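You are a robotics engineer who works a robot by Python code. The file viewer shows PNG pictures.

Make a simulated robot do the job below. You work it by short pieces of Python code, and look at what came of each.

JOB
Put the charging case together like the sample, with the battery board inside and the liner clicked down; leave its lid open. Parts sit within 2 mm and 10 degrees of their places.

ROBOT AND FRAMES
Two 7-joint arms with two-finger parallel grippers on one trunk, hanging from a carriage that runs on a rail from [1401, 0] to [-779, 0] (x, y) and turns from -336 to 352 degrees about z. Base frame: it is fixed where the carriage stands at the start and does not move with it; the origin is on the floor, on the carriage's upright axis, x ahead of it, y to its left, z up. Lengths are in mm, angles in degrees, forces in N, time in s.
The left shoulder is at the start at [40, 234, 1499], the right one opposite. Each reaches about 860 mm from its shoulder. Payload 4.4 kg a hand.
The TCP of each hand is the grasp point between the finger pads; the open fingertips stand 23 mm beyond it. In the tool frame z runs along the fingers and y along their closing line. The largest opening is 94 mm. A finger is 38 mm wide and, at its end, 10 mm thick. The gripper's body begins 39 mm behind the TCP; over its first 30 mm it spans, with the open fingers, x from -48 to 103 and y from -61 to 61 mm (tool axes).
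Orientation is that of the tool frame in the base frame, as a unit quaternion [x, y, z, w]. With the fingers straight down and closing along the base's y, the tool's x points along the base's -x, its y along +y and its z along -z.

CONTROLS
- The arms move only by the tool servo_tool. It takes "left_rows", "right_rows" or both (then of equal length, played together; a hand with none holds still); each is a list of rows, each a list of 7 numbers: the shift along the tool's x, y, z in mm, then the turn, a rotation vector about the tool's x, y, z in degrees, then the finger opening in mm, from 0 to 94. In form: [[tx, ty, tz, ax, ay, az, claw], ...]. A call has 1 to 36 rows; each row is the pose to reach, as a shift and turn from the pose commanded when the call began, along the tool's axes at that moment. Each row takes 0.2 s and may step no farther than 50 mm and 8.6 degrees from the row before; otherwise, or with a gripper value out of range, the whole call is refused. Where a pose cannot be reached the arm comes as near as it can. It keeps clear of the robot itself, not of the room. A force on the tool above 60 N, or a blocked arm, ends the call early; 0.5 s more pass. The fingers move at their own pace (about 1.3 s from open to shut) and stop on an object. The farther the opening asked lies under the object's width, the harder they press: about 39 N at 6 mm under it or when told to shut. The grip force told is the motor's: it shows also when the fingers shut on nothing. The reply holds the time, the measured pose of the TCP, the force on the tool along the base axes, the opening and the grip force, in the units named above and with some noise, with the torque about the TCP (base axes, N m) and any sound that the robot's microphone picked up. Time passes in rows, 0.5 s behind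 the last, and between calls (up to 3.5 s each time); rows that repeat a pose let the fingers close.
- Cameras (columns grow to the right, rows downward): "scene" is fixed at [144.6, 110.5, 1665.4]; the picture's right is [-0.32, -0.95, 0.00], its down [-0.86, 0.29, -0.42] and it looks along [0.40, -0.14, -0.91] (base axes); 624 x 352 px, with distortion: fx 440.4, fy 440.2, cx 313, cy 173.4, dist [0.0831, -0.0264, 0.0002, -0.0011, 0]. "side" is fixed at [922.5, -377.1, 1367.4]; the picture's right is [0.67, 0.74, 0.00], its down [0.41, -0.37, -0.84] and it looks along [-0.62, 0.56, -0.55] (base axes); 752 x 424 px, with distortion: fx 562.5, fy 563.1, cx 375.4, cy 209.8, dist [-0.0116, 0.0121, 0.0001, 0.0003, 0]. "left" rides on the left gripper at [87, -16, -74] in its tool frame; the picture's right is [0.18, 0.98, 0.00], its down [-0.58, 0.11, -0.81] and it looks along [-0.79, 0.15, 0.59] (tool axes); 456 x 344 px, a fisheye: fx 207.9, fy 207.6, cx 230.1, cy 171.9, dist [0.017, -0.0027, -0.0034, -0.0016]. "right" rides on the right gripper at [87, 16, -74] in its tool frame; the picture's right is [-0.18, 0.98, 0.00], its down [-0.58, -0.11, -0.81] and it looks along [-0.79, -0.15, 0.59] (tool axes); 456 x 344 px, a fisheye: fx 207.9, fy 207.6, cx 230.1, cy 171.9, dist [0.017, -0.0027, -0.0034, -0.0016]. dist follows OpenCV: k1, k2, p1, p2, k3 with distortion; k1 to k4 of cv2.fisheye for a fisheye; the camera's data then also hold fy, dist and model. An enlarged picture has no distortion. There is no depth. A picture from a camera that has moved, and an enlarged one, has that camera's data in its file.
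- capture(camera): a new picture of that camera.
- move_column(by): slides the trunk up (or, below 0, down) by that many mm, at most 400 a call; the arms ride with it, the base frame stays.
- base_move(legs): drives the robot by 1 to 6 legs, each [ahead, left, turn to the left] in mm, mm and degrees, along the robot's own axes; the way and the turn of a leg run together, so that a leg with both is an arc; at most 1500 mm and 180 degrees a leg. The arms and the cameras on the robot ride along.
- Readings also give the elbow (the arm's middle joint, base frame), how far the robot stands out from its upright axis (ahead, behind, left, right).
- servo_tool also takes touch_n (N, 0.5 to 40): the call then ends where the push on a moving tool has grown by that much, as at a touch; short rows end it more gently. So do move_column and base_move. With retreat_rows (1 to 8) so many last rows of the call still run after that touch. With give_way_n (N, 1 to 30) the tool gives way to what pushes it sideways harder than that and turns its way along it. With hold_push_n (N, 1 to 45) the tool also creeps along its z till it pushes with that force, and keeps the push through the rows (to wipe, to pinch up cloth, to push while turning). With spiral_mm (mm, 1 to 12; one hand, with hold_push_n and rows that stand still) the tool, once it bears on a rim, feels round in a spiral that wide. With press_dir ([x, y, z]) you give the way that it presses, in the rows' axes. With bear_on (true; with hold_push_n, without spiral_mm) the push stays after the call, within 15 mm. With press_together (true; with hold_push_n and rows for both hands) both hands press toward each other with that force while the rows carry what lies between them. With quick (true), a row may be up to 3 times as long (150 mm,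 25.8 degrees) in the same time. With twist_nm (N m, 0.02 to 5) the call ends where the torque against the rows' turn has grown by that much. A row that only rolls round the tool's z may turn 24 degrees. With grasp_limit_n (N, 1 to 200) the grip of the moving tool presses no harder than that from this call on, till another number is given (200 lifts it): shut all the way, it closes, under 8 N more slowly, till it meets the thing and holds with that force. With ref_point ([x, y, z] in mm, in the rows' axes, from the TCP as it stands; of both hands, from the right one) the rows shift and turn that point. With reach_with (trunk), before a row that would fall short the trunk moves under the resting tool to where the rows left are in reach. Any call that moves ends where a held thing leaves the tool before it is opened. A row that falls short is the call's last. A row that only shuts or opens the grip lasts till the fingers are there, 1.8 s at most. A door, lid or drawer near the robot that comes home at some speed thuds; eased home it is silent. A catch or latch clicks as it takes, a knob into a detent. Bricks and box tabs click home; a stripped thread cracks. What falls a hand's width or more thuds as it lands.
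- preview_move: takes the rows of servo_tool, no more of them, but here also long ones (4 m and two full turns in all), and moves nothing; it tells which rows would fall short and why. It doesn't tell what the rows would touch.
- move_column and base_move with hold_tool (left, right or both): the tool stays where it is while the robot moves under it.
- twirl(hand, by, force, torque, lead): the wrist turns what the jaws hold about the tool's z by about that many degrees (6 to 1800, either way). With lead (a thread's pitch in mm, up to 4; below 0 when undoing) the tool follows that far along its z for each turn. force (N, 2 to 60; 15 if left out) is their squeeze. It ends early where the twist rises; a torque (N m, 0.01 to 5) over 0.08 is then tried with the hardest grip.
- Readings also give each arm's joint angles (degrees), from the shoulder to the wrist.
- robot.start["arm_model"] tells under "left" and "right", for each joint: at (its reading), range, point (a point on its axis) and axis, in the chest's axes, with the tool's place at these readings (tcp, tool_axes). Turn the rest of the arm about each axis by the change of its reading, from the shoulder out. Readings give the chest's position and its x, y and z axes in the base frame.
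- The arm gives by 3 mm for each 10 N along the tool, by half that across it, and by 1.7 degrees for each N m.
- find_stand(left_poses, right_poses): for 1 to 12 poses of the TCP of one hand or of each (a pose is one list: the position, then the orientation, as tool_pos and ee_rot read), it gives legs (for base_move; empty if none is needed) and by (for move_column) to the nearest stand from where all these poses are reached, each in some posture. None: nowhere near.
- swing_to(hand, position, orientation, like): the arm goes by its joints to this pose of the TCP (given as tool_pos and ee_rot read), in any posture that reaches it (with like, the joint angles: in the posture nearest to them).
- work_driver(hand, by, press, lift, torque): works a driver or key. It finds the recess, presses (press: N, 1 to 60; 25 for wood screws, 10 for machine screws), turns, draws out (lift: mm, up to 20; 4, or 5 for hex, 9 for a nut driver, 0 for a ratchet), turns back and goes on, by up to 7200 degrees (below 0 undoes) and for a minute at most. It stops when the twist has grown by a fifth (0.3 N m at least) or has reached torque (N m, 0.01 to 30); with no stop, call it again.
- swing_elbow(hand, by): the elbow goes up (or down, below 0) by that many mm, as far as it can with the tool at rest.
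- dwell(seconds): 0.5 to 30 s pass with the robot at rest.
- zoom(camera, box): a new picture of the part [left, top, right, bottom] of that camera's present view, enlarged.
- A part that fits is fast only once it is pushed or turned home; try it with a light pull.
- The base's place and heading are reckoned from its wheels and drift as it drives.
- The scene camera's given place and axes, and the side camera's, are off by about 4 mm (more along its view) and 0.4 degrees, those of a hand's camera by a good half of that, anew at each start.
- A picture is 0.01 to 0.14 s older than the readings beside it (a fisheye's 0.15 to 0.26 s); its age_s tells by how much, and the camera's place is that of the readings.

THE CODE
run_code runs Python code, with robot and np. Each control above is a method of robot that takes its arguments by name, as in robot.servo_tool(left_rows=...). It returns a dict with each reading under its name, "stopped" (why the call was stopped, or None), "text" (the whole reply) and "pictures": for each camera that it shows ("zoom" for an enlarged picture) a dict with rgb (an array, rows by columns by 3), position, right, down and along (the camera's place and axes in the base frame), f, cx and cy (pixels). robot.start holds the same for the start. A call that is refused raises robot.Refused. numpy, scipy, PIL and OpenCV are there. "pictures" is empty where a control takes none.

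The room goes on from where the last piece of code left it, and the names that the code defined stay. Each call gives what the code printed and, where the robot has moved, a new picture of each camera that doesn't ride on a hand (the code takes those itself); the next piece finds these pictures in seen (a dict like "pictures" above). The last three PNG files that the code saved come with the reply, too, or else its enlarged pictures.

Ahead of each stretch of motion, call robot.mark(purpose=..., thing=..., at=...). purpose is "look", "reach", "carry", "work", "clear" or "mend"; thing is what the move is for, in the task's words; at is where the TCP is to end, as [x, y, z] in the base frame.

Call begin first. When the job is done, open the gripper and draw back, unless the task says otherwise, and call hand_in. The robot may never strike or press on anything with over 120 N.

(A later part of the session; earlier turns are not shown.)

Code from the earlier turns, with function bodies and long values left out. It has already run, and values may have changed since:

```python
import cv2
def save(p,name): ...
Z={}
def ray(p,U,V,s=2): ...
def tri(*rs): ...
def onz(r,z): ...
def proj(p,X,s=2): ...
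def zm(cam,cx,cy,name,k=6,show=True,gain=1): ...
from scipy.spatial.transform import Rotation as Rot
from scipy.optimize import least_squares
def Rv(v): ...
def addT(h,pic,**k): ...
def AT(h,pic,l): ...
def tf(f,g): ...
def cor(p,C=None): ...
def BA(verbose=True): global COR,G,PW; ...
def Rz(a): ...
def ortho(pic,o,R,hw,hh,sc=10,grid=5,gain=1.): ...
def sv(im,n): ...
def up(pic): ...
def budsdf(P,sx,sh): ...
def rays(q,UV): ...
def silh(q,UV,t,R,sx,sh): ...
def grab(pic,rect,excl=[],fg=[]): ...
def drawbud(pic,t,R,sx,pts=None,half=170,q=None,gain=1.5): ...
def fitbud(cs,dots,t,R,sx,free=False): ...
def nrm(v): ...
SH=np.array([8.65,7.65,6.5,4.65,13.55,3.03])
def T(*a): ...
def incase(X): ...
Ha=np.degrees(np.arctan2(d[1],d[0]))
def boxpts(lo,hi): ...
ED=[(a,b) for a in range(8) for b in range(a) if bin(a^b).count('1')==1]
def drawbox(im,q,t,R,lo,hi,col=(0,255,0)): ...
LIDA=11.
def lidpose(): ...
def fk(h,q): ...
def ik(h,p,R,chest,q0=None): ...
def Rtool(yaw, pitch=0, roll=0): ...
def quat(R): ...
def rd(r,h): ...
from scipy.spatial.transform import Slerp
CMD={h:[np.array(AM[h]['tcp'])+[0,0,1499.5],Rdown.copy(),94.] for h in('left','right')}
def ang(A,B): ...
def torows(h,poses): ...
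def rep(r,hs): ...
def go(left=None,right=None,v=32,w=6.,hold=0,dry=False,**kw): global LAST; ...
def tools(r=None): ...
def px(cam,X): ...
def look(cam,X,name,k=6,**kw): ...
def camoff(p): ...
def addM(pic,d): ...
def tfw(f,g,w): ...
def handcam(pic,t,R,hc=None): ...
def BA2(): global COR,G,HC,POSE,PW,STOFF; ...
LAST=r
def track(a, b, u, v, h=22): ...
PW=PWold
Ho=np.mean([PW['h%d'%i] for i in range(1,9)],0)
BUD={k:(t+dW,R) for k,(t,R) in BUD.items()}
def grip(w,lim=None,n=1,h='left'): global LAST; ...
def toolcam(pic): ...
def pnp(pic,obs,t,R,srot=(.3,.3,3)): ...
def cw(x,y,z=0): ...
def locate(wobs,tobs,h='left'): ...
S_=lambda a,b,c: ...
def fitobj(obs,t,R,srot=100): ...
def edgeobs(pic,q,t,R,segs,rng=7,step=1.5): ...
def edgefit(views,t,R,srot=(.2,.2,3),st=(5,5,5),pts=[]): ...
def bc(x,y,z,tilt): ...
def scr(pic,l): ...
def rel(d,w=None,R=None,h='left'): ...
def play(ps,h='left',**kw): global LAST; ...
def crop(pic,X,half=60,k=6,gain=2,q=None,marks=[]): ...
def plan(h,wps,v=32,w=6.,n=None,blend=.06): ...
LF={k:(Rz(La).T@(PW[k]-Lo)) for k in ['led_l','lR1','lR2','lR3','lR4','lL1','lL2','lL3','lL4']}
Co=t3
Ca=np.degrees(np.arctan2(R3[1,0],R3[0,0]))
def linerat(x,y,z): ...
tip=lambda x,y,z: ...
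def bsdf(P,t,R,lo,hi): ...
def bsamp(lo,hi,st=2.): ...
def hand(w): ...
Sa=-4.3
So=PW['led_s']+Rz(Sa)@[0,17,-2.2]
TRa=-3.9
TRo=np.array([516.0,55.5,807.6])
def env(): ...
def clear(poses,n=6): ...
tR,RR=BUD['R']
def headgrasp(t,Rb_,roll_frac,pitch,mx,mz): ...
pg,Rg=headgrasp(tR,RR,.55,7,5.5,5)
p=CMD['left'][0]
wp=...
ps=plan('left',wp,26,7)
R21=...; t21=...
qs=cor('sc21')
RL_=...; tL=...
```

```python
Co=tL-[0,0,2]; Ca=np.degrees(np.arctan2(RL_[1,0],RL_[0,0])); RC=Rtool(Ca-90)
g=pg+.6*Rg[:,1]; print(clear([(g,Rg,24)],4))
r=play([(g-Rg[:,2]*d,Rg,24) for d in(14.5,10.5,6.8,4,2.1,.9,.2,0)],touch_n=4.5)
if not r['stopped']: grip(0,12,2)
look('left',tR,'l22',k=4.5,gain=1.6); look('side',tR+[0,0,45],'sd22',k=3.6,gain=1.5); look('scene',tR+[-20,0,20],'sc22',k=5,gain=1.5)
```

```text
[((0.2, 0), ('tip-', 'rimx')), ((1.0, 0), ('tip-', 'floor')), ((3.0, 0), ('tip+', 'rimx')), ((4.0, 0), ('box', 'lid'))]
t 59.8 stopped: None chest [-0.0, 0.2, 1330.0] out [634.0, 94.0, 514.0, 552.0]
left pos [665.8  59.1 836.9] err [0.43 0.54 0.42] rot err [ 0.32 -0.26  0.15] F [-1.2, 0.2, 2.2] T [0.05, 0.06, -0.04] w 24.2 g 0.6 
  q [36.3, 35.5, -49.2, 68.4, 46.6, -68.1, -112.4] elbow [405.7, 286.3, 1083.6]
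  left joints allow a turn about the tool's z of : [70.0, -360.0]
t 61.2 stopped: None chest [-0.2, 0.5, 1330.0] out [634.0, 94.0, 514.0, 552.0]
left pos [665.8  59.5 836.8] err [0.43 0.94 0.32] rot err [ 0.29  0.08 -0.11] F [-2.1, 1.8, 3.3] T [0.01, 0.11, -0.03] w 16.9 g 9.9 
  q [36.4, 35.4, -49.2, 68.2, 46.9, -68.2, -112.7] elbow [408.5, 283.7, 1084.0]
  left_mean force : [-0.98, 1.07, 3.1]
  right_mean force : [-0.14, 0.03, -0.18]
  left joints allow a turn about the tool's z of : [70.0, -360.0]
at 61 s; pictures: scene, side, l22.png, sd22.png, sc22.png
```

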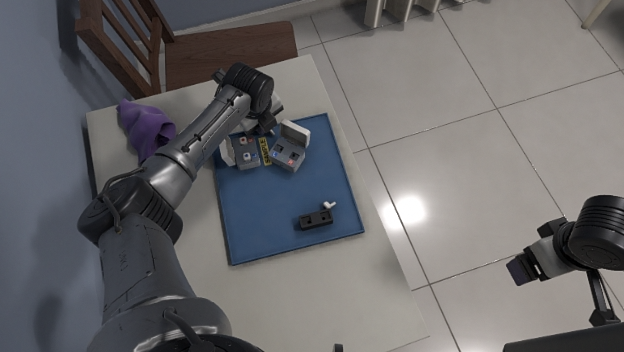

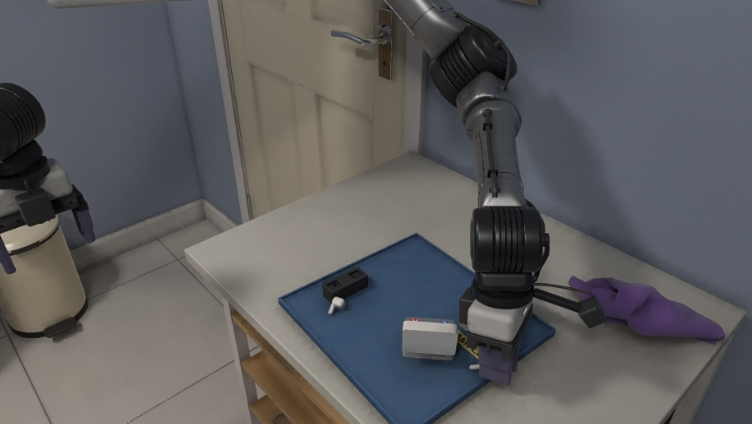

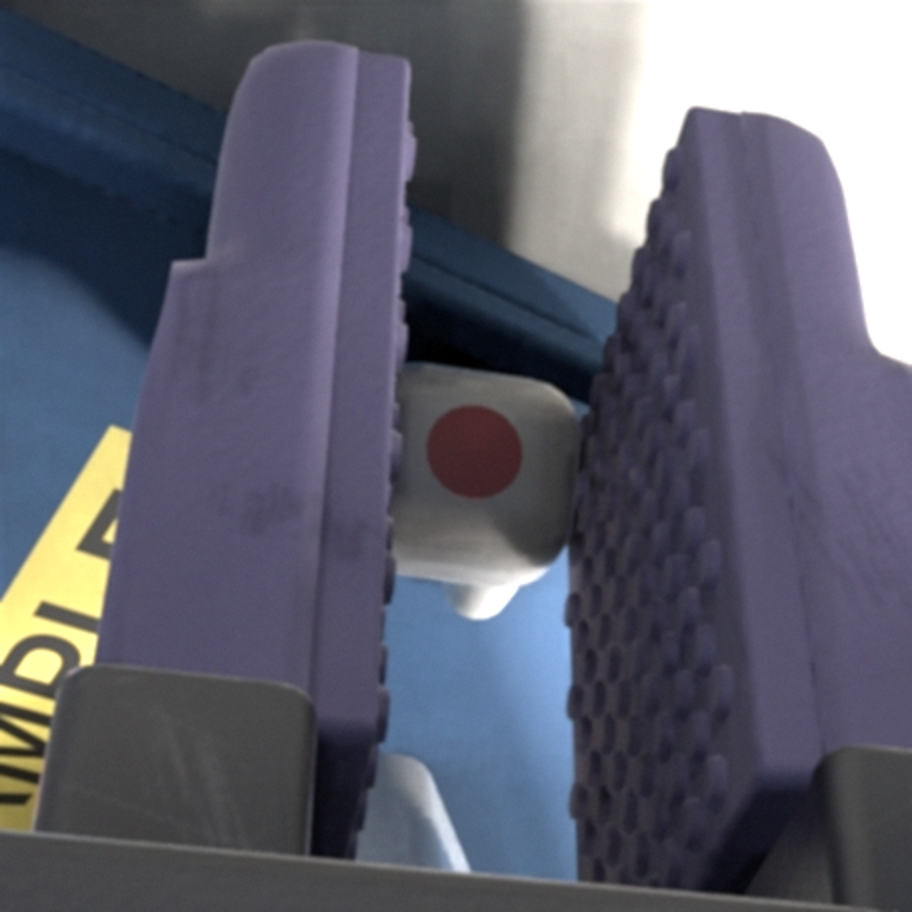

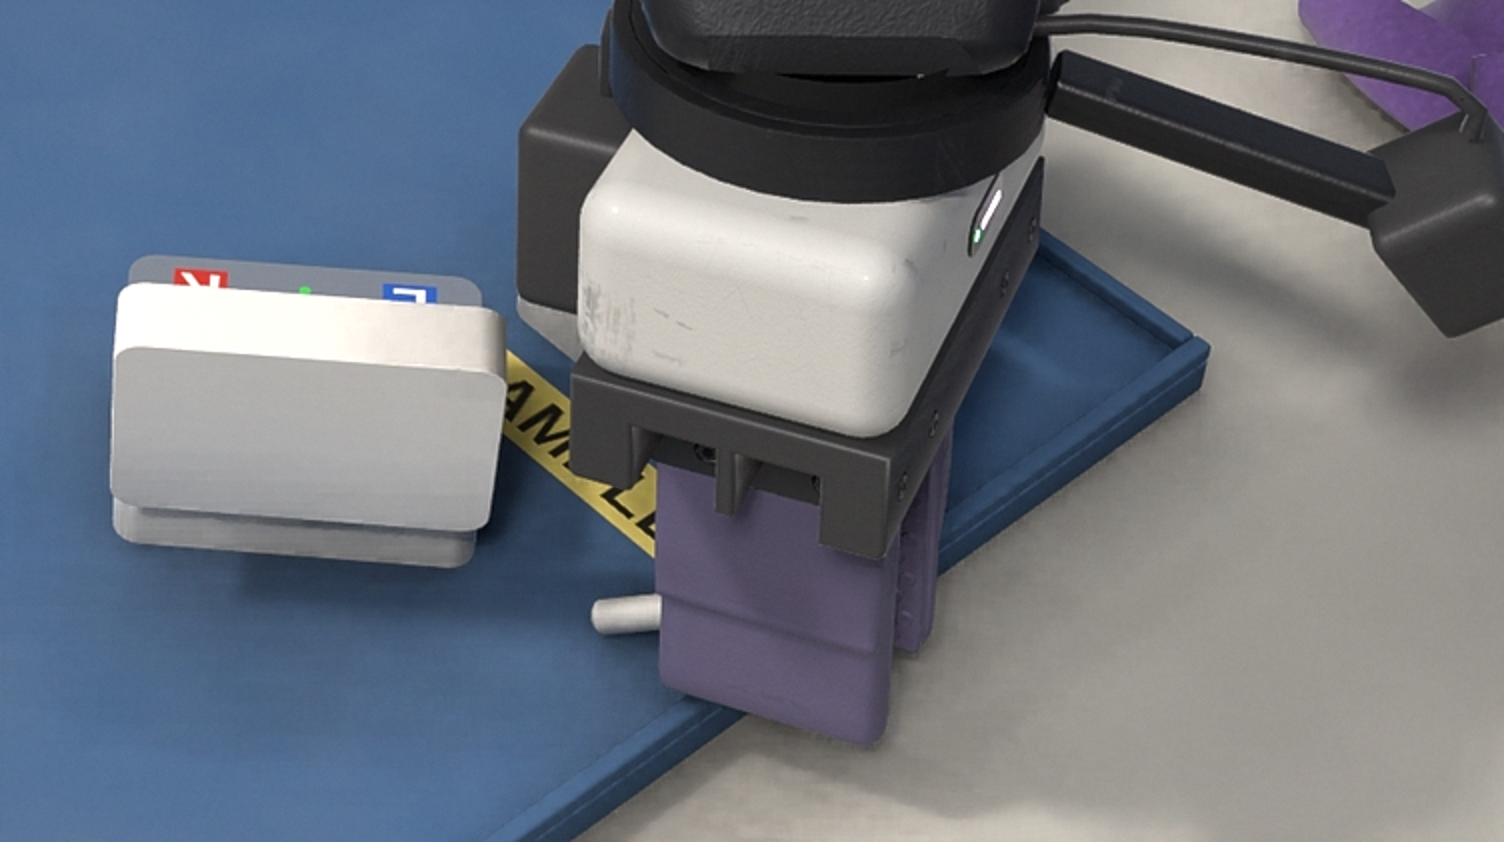

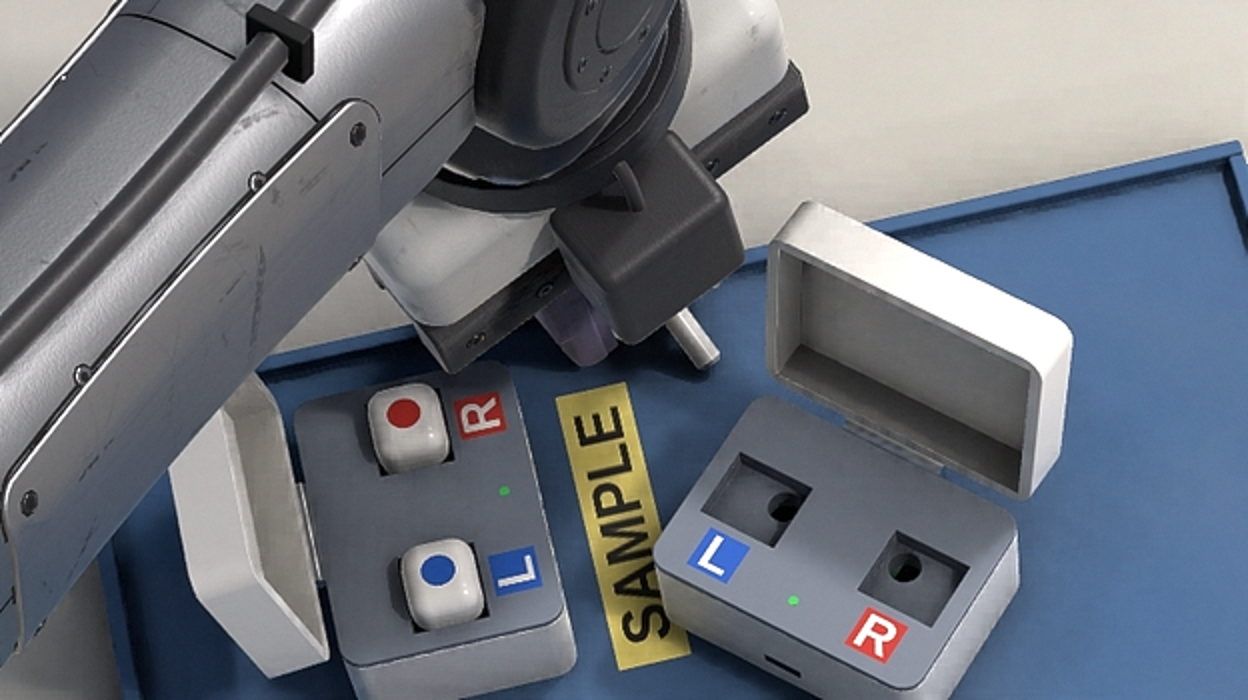

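```python
t22,R22=locate([],scr('sc22',[(476,341),(545,290),(711,165),(779,116)])+[('sd22',S_(1,1,1),(903,485)),('sd22',S_(1,1,2),(934,423)),('sd22',S_(1,-1,2),(1004,284)),('sd22',S_(1,-1,1),(1032,230))])
def Rin(th): # bud axes in the tool frame
    c,s=np.cos(np.radians(th)),np.sin(np.radians(th)); return np.array([[0,-c,s],[-1,0,0],[0,-s,-c]])
def anycam(p,t,R): return handcam(p,t,R) if Z[p]['cam']=='left' else cor(p)
def inhand(t,R,cs,dots,sx,tb0,Rb0,sr=(20,2,2)):
    def res(x):
        tt=t+R@(tb0+x[:3]); RR_=R@Rb0@Rv(x[3:])
        r=[silh(anycam(p,t,R),np.array(c,float),tt,RR_,sx,SH)/.15 for p,c in cs]
        for p,u,v in dots:
            o,d=ray(anycam(p,t,R),u,v); r.append(np.cross(tt+RR_[:,2]*SH[2]-o,d)/.1)
        return np.concatenate(r+[x[:3]/[2,.3,2],x[3:]/sr])
    s=least_squares(res,np.zeros(6),loss='soft_l1'); print('res',s.fun.round(1),'\nx',s.x); return tb0+s.x[:3],Rb0@Rv(s.x[3:])
tb,Rbh=inhand(t22,R22,[('l22',[(420,363),(470,368),(530,378),(565,397),(410,576),(440,581),(525,583),(560,555),(450,603),(478,619),(505,608)]),('sd22',[(610,598),(650,594),(610,634),(650,631),(591,615)]),('sc22',[(670,331),(690,358),(693,314),(712,343),(713,365)])],[('l22',474,451)],-1,np.array([-13.5,0,18]),Rin(63)); print(tb)
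def hw(x,y,z): return Ho+Rz(Ha)@[x,y,z]
RH=Rz(Ha)@Rbh.T
def budH(x,y,z): return hw(x,y,z)-RH@tb   # z: head centre over the holder's top
print(budH(19.5,0,9),RH,clear([(budH(19.5,0,9),RH,24)]))
p,R0,_=CMD['left']
wp=[(p-R0[:,2]*45+[3,2,0],R0,0),([650,62,930],Rtool(18,14),0),([560,55,945],Rtool(8,36),0),(budH(19.5,0,75)+[25,0,0],RH@Rv([0,-4,0]),0),(budH(19.5,0,45),RH,0),(budH(19.5,0,26),RH,0)]
ps=plan('left',wp,26,6); print(len(ps),clear(ps[1:],8)); print(min(min(bsdf(p+R@(tb+Rbh@[-4.5,3.4,-18]),*e) for e in env().values()) for p,R,w in ps[1:-6])); go(left=wp,v=26,dry=True)
```

```text
res [ 0.1 -0.4  0.  -0.6 -0.2  0.9 -0.4 -0.2 -0.5  0.3 -0.2  0.2  0.4 -0.4 -0.3 -0.1 -0.1  1.7  0.  -0.6 -0.2  0.3]
tool [665.33  59.78 836.8 ] minus cmd [-0.03  1.22  0.32] rot [ 0.2   0.04 -0.06]
res [ 0.6  1.8  1.4  1.5  1.3 -0.4  0.6  1.4 -2.3  0.   2.8  0.4  1.2  0.1  0.2 -0.   1.6  1.2  0.6 -1.9  3.6  0.2  0.4 -0.4 -0.8  0.2  0.3  0.1 -0.3 -0.5] 
x [-1.61  0.05  0.68  2.93 -0.5  -0.98]
[-15.11   0.05  18.68]
[407.3  39.3 860.2] [[ 0.41 -0.06  0.91]
 [-0.02 -1.   -0.06]
 [ 0.91  0.01 -0.41]] [((3.6, 0), ('tip-', 'holder')), ((3.8, 0), ('tip+', 'holder')), ((12.1, 0), ('fin-', 'holder')), ((12.3, 0), ('fin+', 'holder')), ((25.7, 0), ('tip-', 'floor')), ((26.0, 0), ('tip+', 'floor'))]
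19 [((20.6, 17), ('tip-', 'holder')), ((20.7, 17), ('tip+', 'holder')), ((23.7, 0), ('tip-', 'sample')), ((27.2, 0), ('box', 'lid')), ((28.6, 1), ('fin+', 'lid')), ((28.9, 17), ('fin-', 'holder')), ((29.0, 17), ('fin+', 'holder')), ((30.0, 2), ('tip+', 'lid'))]
21.926082975083283
PREVIEW 19 every row is in reach
at 61 s; pictures: scene, side
```

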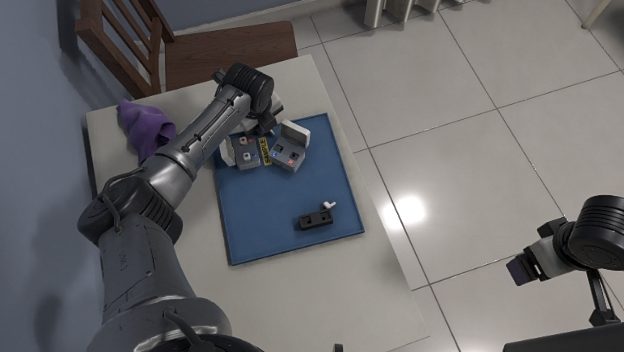

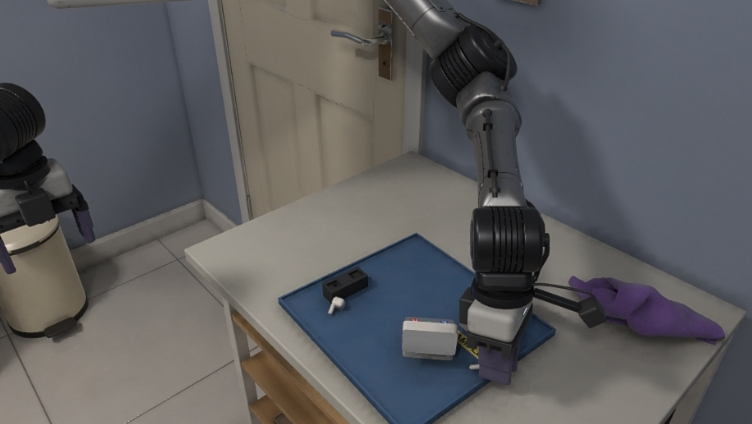

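```python
def dot(pic,col,near=None,rad=90):
    im=cv2.GaussianBlur(up(pic).astype('float32'),(0,0),1.5); r_,g_,b_=im[...,0],im[...,1],im[...,2]
    s=(r_-g_)/(r_+g_+6) if col=='r' else (b_-r_)/(b_+r_+6)
    Y,X=np.indices(s.shape); m0=np.hypot(X-near[0],Y-near[1])<rad; c=np.median(s[np.hypot(X-near[0],Y-near[1])<rad/6])
    m=(s>.45*c)&m0; n,lab,st,ce=cv2.connectedComponentsWithStats(m.astype('uint8')); i=lab[int(near[1]),int(near[0])]; return ce[i],st[i,4]
def dotcheck(name,col,show=False):
    t,R=rd(LAST,'left'); look('left',t+R@tb,name,k=4.5,gain=1.4,show=show); q=toolcam(name); P=tb+Rbh[:,2]*6.5; uv,a=dot(name,col,proj(q,P)); o,d=ray(q,*uv); e=o+d*((P-o)@d)-P; print('dot shift',e,a); return np.linalg.norm(e)
dotcheck('l22b','r')
robot.mark(purpose='carry',thing='right (red) earbud',at=[float(v) for v in budH(19.5,0,7)])
r=go(left=wp[:1],v=20)
if not r['stopped'] and dotcheck('l23','r',True)<1:
    wp2=[([640,38,935],Rtool(17,17),0),([545,5,945],Rtool(8,38),0),(budH(15,0,75)+[25,0,0],RH@Rv([0,-4,0]),0),(budH(19.5,0,45),RH,0),(budH(19.5,0,26),RH,0)]
    ps=plan('left',wp2,26,6); print(clear(ps,3),min(min(bsdf(p+R@(tb+Rbh@[-4.5,3.4,-18]),*e) for e in env().values()) for p,R,w in ps[:-6]))
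    r=go(left=wp2,v=26,hold=2)
    X=hw(19.5,0,15); look('left',X,'l24',k=4,gain=1.8); look('side',X+[-25,0,20],'sd24',k=4.5,gain=1.8); look('scene',X+[-15,0,0],'sc24',k=5,gain=1.8)
```

```text
dot shift [-0.06 -0.04 -0.06] 6870
t 62.7 stopped: None chest [-0.1, 0.1, 1330.0] out [629.0, 94.0, 536.0, 552.0]
left pos [661.4  64.1 880.4] err [ 0.19 -0.36 -0.34] rot err [ 0.31 -0.04 -0.11] F [-1.5, 0.0, 0.9] T [0.01, 0.0, 0.01] w 16.9 g 10.5 
  q [36.9, 39.4, -48.1, 76.8, 48.1, -73.6, -109.5] elbow [411.9, 307.6, 1097.1]
  left joints allow a turn about the tool's z of : [70.0, -350.0]
dot shift [-0.06 -0.04 -0.06] 6817
[((19.5, 1), ('tip+', 'lid')), ((20.6, 16), ('tip-', 'holder')), ((20.7, 16), ('tip+', 'holder'))] 9.828016029515604
t 66.6 stopped: None chest [-0.1, 0.1, 1330.0] out [385.0, 94.0, 525.0, 552.0]
left pos [407.7  38.3 876.1] err [ 0.4 -1.  -1.1] rot err [ 0.12 -0.33  0.03] F [-0.6, -0.6, 0.2] T [0.05, -0.02, 0.04] w 16.9 g 10.1 
  q [19.2, 41.0, -83.8, 114.6, -40.4, -94.3, -73.0] elbow [324.4, 350.1, 1044.2]
  left_mean force : [-0.23, 0.11, 0.1]
  right_mean force : [-0.68, 0.06, -0.04]
  left joints allow a turn about the tool's z of : [140.0, -300.0]
at 67 s; pictures: scene, side, l24.png, sd24.png, sc24.png
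```

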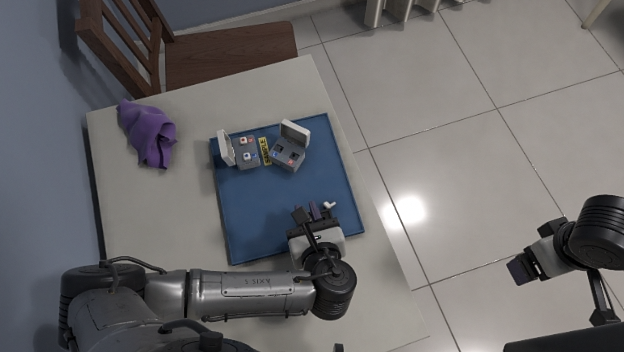

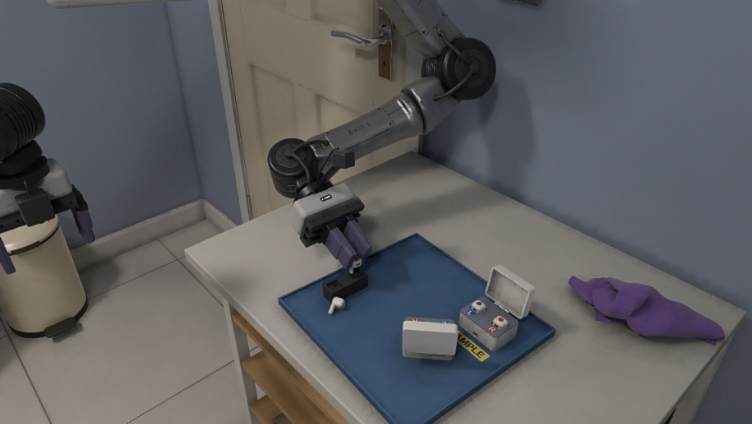

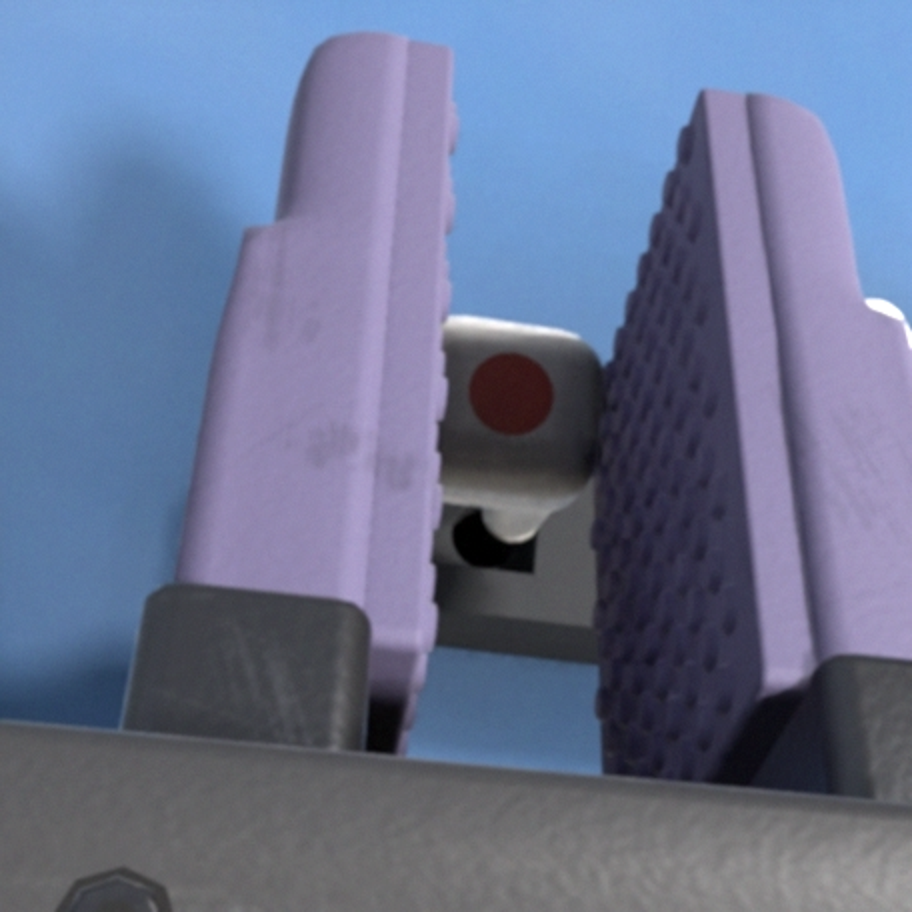

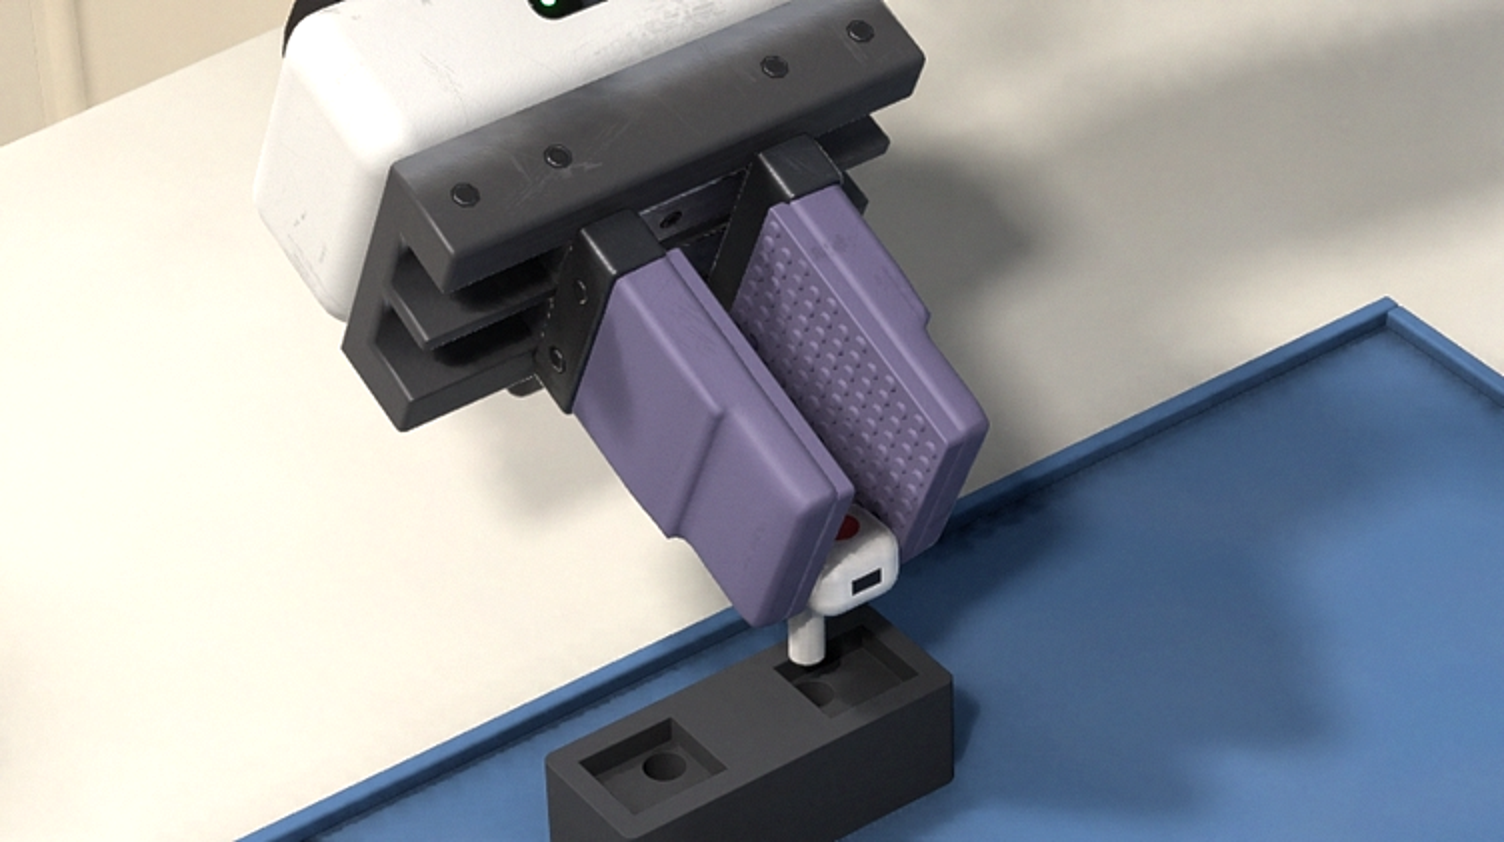

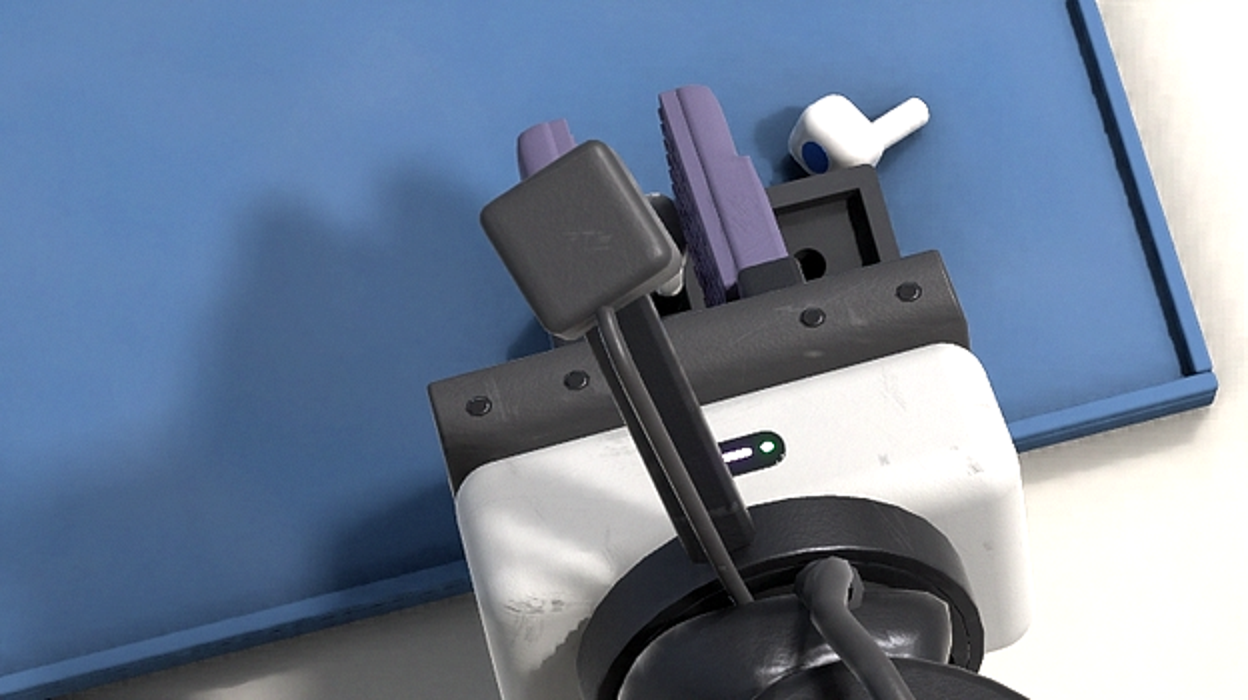

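```python
def scrp(pic,l): return [(pic,S_(1,a,b),uv) for (a,b),uv in zip([(-1,1),(-1,2),(1,2),(1,1)],l) if uv]
def inhold(X): return Rz(Ha).T@(X-Ho)
t24,R24=locate([('l24',PW['h3'],(533,573))],scrp('sd24',[(860,31),(774,67),(558,156),(465,194)])+scrp('sc24',[(478,405),(576,380),(812,317),(909,292)])+[('sc24',('led',),(767,447))])
tb2,Rb2=inhand(t24,R24,[('l24',[(470,316),(520,322),(570,333),(595,353),(460,502),(560,505),(588,479),(486,522),(512,541),(534,532)]),('sd24',[(788,630),(789,655),(824,625),(825,655),(807,666),(899,560),(890,590),(860,606),(830,616),(880,520)])],[('l24',511,393)],-1,tb,Rbh,sr=(3,2,2))
c=t24+R24@tb2; Rw=R24@Rb2
print('head',inhold(c),'stem tip',inhold(c+Rw@[-4.5,3.4,-20]),np.degrees(Rot.from_matrix(Rz(Ha).T@Rw).as_rotvec()))
print('hole by hand cam',inhold(onz(ray(handcam('l24',t24,R24),486,537),Ho[2]-5)),' L hole by side',inhold(onz(ray(cor('sd24'),664,767),Ho[2]-5)))
def rotmax(h='left'):
    q=LAST[h+'_joint angles']; P=fk(h,q)[2]; return np.linalg.norm(P[3]-P[1]),np.linalg.norm(P[5]-P[3])
print(rotmax())
```

```text
res [-1.1  0.4  0.7 -0.3  0.7 -0.6  0.1  0.1  0.1  0.5  0.2  1.1  0.3  0.2  0.2  0.4 -0.1 -0.1  0.2 -0.1 -0.1  1.3 -0.7  0.8  0.9 -0.2]
tool [407.23  38.13 875.4 ] minus cmd [-0.07 -1.17 -1.8 ] rot [ 0.25 -0.2   0.01]
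res [ 0.2  1.1 -0.1  0.2  0.6 -0.3  0.5 -0.2  0.4 -0.1  0.2 -0.1 -0.7  0.1 -0.1  1.3  0.8  0.8 -0.2  2.9 -0.5  1.2 -0.4 -0.1  0.2  0.2 -0.   0.4  0. ] 
x [-0.16  0.07  0.3  -0.04  0.8   0.  ]
head [18.36 -0.3  23.97] stem tip [13.67  3.02  4.  ] [-0.22  0.54  0.01]
hole by hand cam [14.92  3.62 -5.  ]  L hole by side [-15.4    3.23  -5.  ]
(np.float64(375.79246425499076), np.float64(327.01215664013915))
at 67 s; pictures: none, as the robot has not moved
```

```python
def track2(a,b,uv,pred,h=13,m=16):
    pa,pb=Z[a],Z[b]; s=pb['f']/pa['f']; x,y=np.round(pred).astype(int)
    Mx=np.array([[s,0,h-s*uv[0]],[0,s,h-s*uv[1]]]); A=cv2.warpAffine(up(a),Mx,(2*h+1,2*h+1),flags=cv2.INTER_CUBIC).astype('float32'); B=up(b).astype('float32')
    if min(x,y)<h+m or y+h+m+1>B.shape[0] or x+h+m+1>B.shape[1]: return None
    c=cv2.matchTemplate(B[y-h-m:y+h+m+1,x-h-m:x+h+m+1],A,cv2.TM_CCOEFF_NORMED); j,i=np.unravel_index(c.argmax(),c.shape)
    if c.max()<.6 or min(i,j)==0 or max(i,j)==2*m: return None
    f=lambda a,b,c:(a-c)/(2*(a-2*b+c)); return np.array([x+i-m+f(*c[j,i-1:i+2]),y+j-m+f(*c[j-1:j+2,i])])
def autoloc(ref,tr,Rr,new):
    t,R=rd(LAST,'left'); w=LAST['left_width']; ob=[]
    for (a,feats),b in zip(ref,new):
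        for F in feats:
            uv=track2(a,b,proj(cor(a),tr+Rr@tfw(F,G,w)),proj(cor(b),t+R@tfw(F,G,w)))
            if uv is not None: ob.append((b,F,uv))
    print('n',len(ob)); return locate([],ob)
FP=[S_(1,-1,1),S_(1,-1,2),S_(1,1,2),S_(1,1,1)]; FM=[S_(-1,-1,1),S_(-1,-1,2),S_(-1,1,2),S_(-1,1,1)]
tb,Rbh=tb2,Rb2
def holdcheck(n,x,sx):
    X=hw(x,0,15); look('left',X,'l%d'%n,k=4,gain=1.8); look('side',X+[-25,0,20],'sd%d'%n,k=4.5,gain=1.8); look('scene',X+[-15,0,0],'sc%d'%n,k=5,show=False)
    t,R=autoloc([('sd24',FP),('sc24',FP)],t24,R24,['sd%d'%n,'sc%d'%n]); c=t+R@tb; s=inhold(c+R@Rbh@[4.5*sx,3.4,-20]); print('head',inhold(c),'stem tip',s); return s
r=play([(budH(x,y,z),RH,0) for x,y,z in[(19.7,.1,24.5),(20,.15,22.5),(20,.15,20.5),(20,.15,19.2),(20,.15,18.6),(20,.15,18.5)]])
s=holdcheck(25,19.5,-1)
```

```text
t 67.9 stopped: None chest [-0.1, 0.2, 1330.0] out [384.0, 94.0, 525.0, 552.0]
left pos [406.8  40.7 867.7] err [-0.18  0.8  -2.27] rot err [ 0.12 -0.33  0.03] F [0.5, 0.4, 0.4] T [0.01, -0.01, 0.0] w 16.9 g 10.0 
  q [18.8, 40.9, -83.9, 113.5, -40.8, -93.7, -72.1] elbow [321.0, 352.5, 1042.0]
  left joints allow a turn about the tool's z of : [140.0, -290.0]
n 8
res [ 0.   0.3 -0.2  0.2  0.  -0.3  0.2 -0.   0.   0.1 -0.1  0.   0.1 -0.   0.  -0.   0.4  1.1  0.9  0.2  0.1 -0.1]
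tool [406.86  40.32 868.63] minus cmd [-0.12  0.42 -1.34] rot [ 0.15 -0.32  0.02]
head [20.48  0.18 17.22] stem tip [15.76  3.46 -2.75]
at 68 s; pictures: scene, side, l25.png, sd25.png
```

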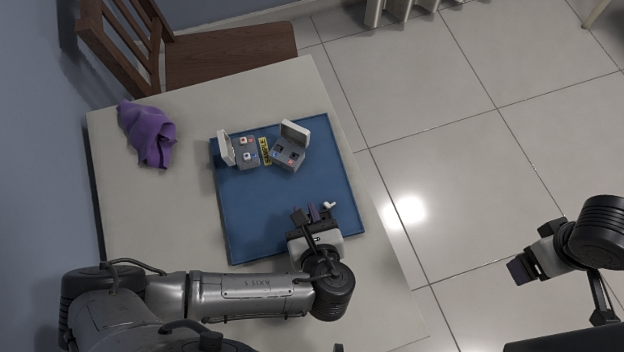

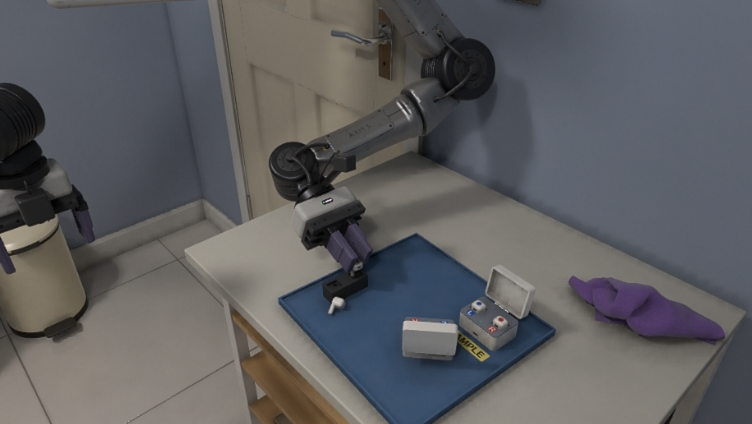

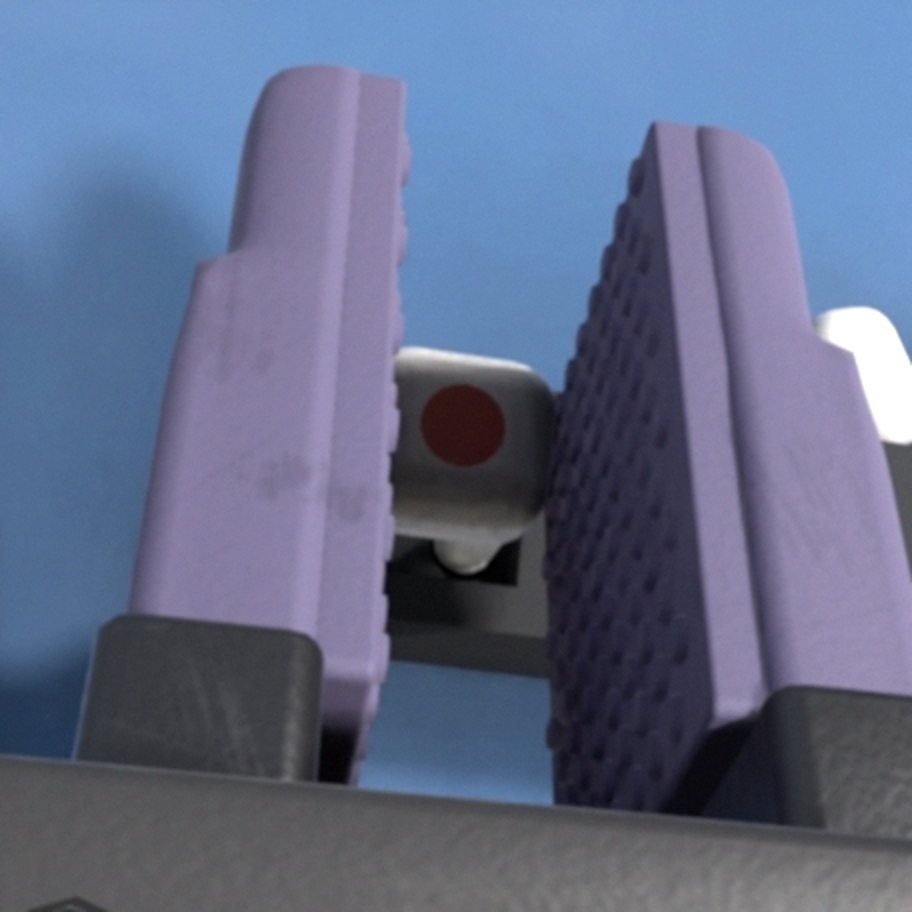

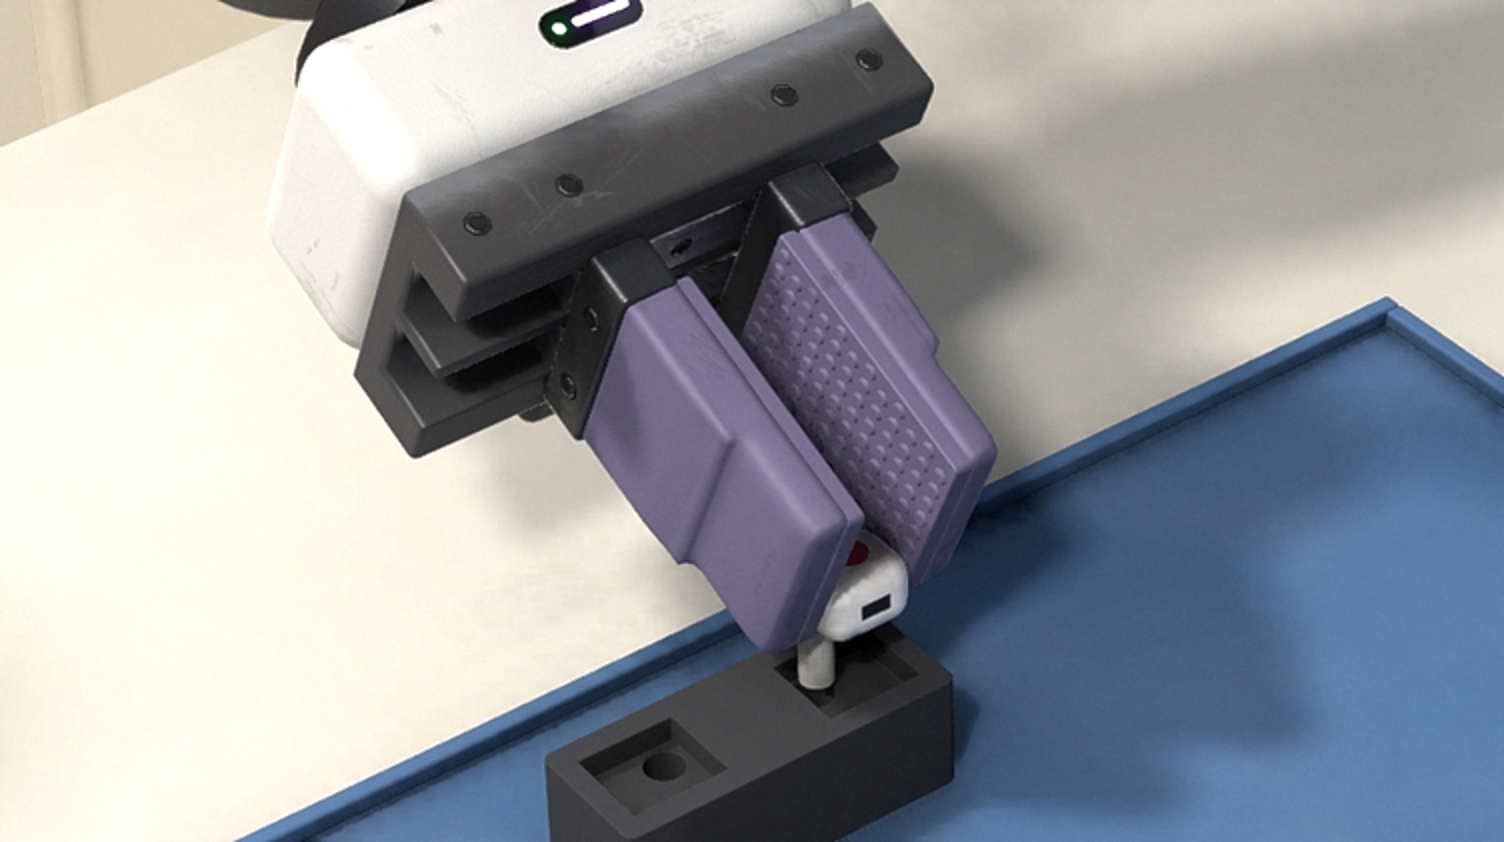

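```python
r=play([(budH(19.5,.15,z),RH,0) for z in[18,17.2,16.3,15.3,14,12.4,10.6,9,8,7.4]],touch_n=4)
s=holdcheck(26,19.5,-1)
```

```text
t 70.1 stopped: None chest [-0.2, 0.2, 1330.0] out [385.0, 94.0, 521.0, 552.0]
left pos [408.   39.6 858.1] err [ 1.06  0.2  -0.77] rot err [ 0.12 -0.33  0.03] F [-0.4, 0.8, 0.0] T [0.01, 0.01, 0.0] w 16.9 g 10.3 
  q [18.5, 40.2, -84.0, 111.3, -41.1, -92.6, -71.1] elbow [321.7, 346.5, 1039.6]
  left joints allow a turn about the tool's z of : [140.0, -290.0]
n 8
res [ 0.2  0.5 -0.2 -0.  -0.  -0.2 -0.1 -0.1  0.   0.1  0.   0.  -0.1 -0.1  0.1 -0.2 -0.1  1.2 -0.1  0.2 -0.   0. ]
tool [407.56  39.37 858.03] minus cmd [ 0.62 -0.03 -0.84] rot [ 0.16 -0.34  0.03]
head [19.59 -0.59  6.63] stem tip [ 14.87   2.68 -13.34]
at 70 s; pictures: scene, side, l26.png, sd26.png
```

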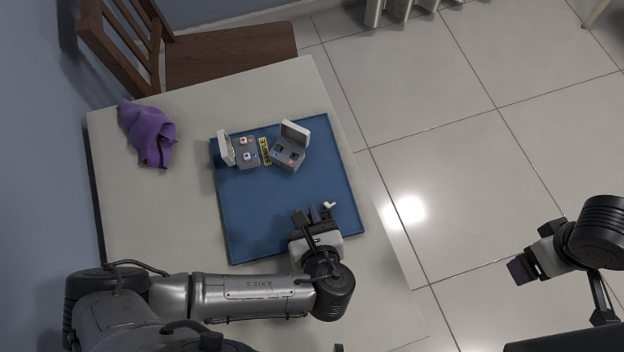

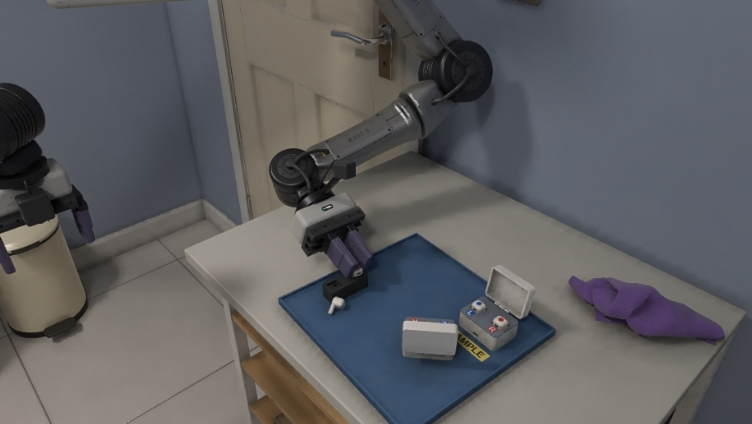

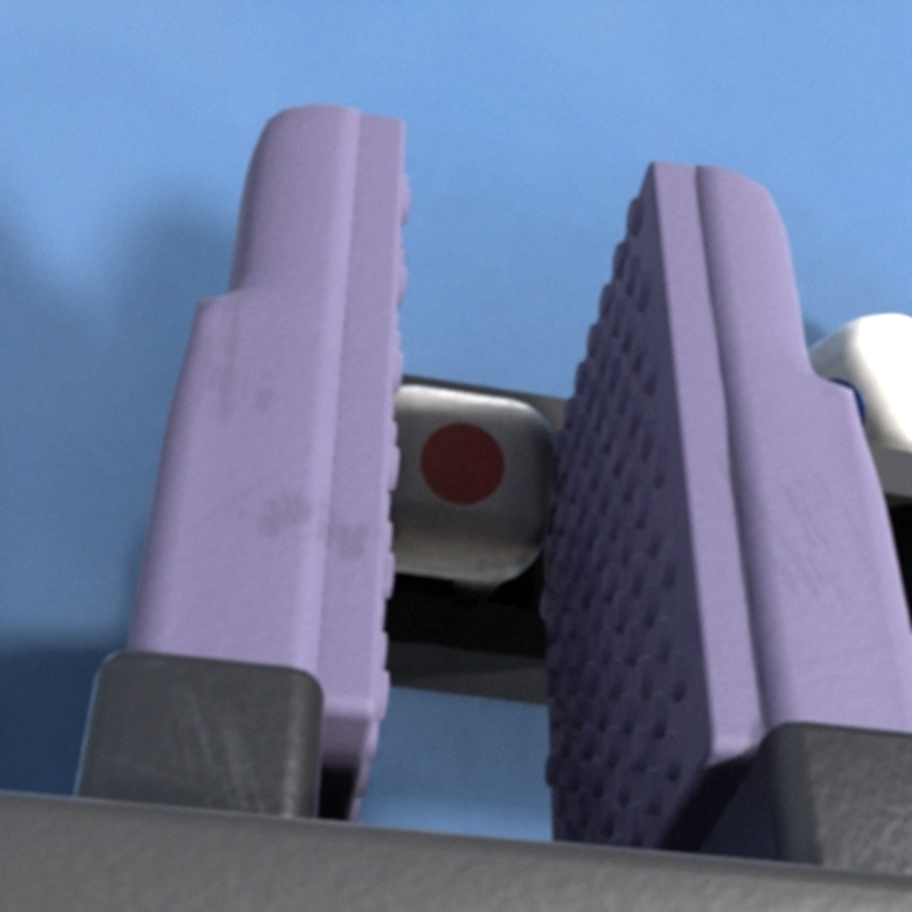

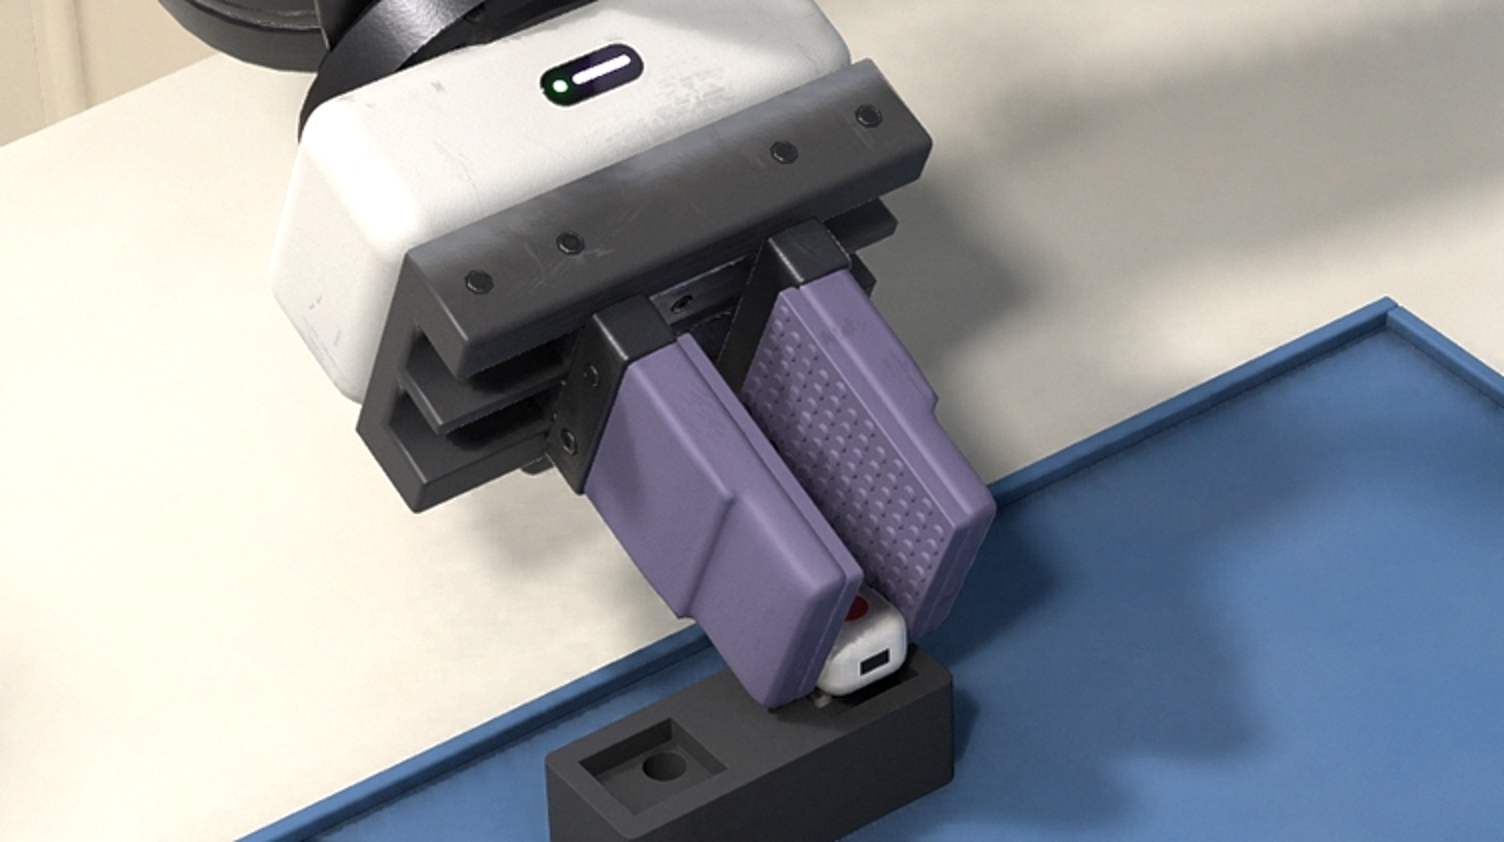

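```python
RV=Rtool(Ha-90)
robot.mark(purpose='reach',thing='right (red) earbud, from above',at=[float(v) for v in hw(19.5,0,23.5)])
grip(25)
def upright(x):
    p,R,_=CMD['left']; c0=inhold(p+R@[-19,0,23]); sl=Slerp([0,1],Rot.from_matrix([R,RV])); out=[]
    for s,z in[(.12,5),(.4,7),(.7,7),(1,5.5)]:
        Rs=sl(s).as_matrix(); out.append((hw(x,c0[1]+(19-c0[1])*s,z)-Rs@[-19,0,23],Rs,25))
    return out
wp=upright(19.5); print(clear(plan('left',wp,15,6),3))
r=go(left=wp,v=15,w=6)
X=hw(19.5,0,3); look('left',X,'l27',k=3.5,gain=1.8); look('side',X+[0,0,35],'sd27',k=4.5,gain=1.8); look('scene',X+[0,0,40],'sc27',k=5,gain=1.8)
```

```text
t 70.7 stopped: None chest [-0.1, 0.1, 1330.0] out [387.0, 94.0, 521.0, 552.0]
left pos [408.1  39.5 858.1] err [ 1.16  0.1  -0.77] rot err [ 0.12 -0.33  0.03] F [0.1, 0.5, -0.4] T [0.05, 0.0, 0.01] w 24.7 g 0.1 
  q [18.5, 40.2, -84.0, 111.3, -41.0, -92.6, -71.1] elbow [321.7, 346.5, 1039.6]
  left_mean force : [-0.69, 0.14, 0.27]
  right_mean force : [0.02, 0.17, 0.14]
  left joints allow a turn about the tool's z of : [140.0, -290.0]
[((2.9, 0), ('tip-', 'holder')), ((3.1, 0), ('tip+', 'holder')), ((12.4, 0), ('fin-', 'holder'))]
t 74.0 stopped: None chest [-0.2, 0.2, 1330.0] out [465.0, 94.0, 560.0, 552.0]
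left pos [418.6  40.3 857.3] err [ 0.44  1.9  -0.98] rot err [ 0.1  -0.35  0.03] F [-1.0, 0.1, 1.2] T [0.0, 0.02, -0.02] w 24.7 g 0.0 
  q [29.0, 45.8, -67.8, 111.9, 43.5, -82.0, -97.8] elbow [375.3, 357.2, 1089.0]
  left joints allow a turn about the tool's z of : [110.0, -300.0]
at 74 s; pictures: scene, side, l27.png, sd27.png, sc27.png
```

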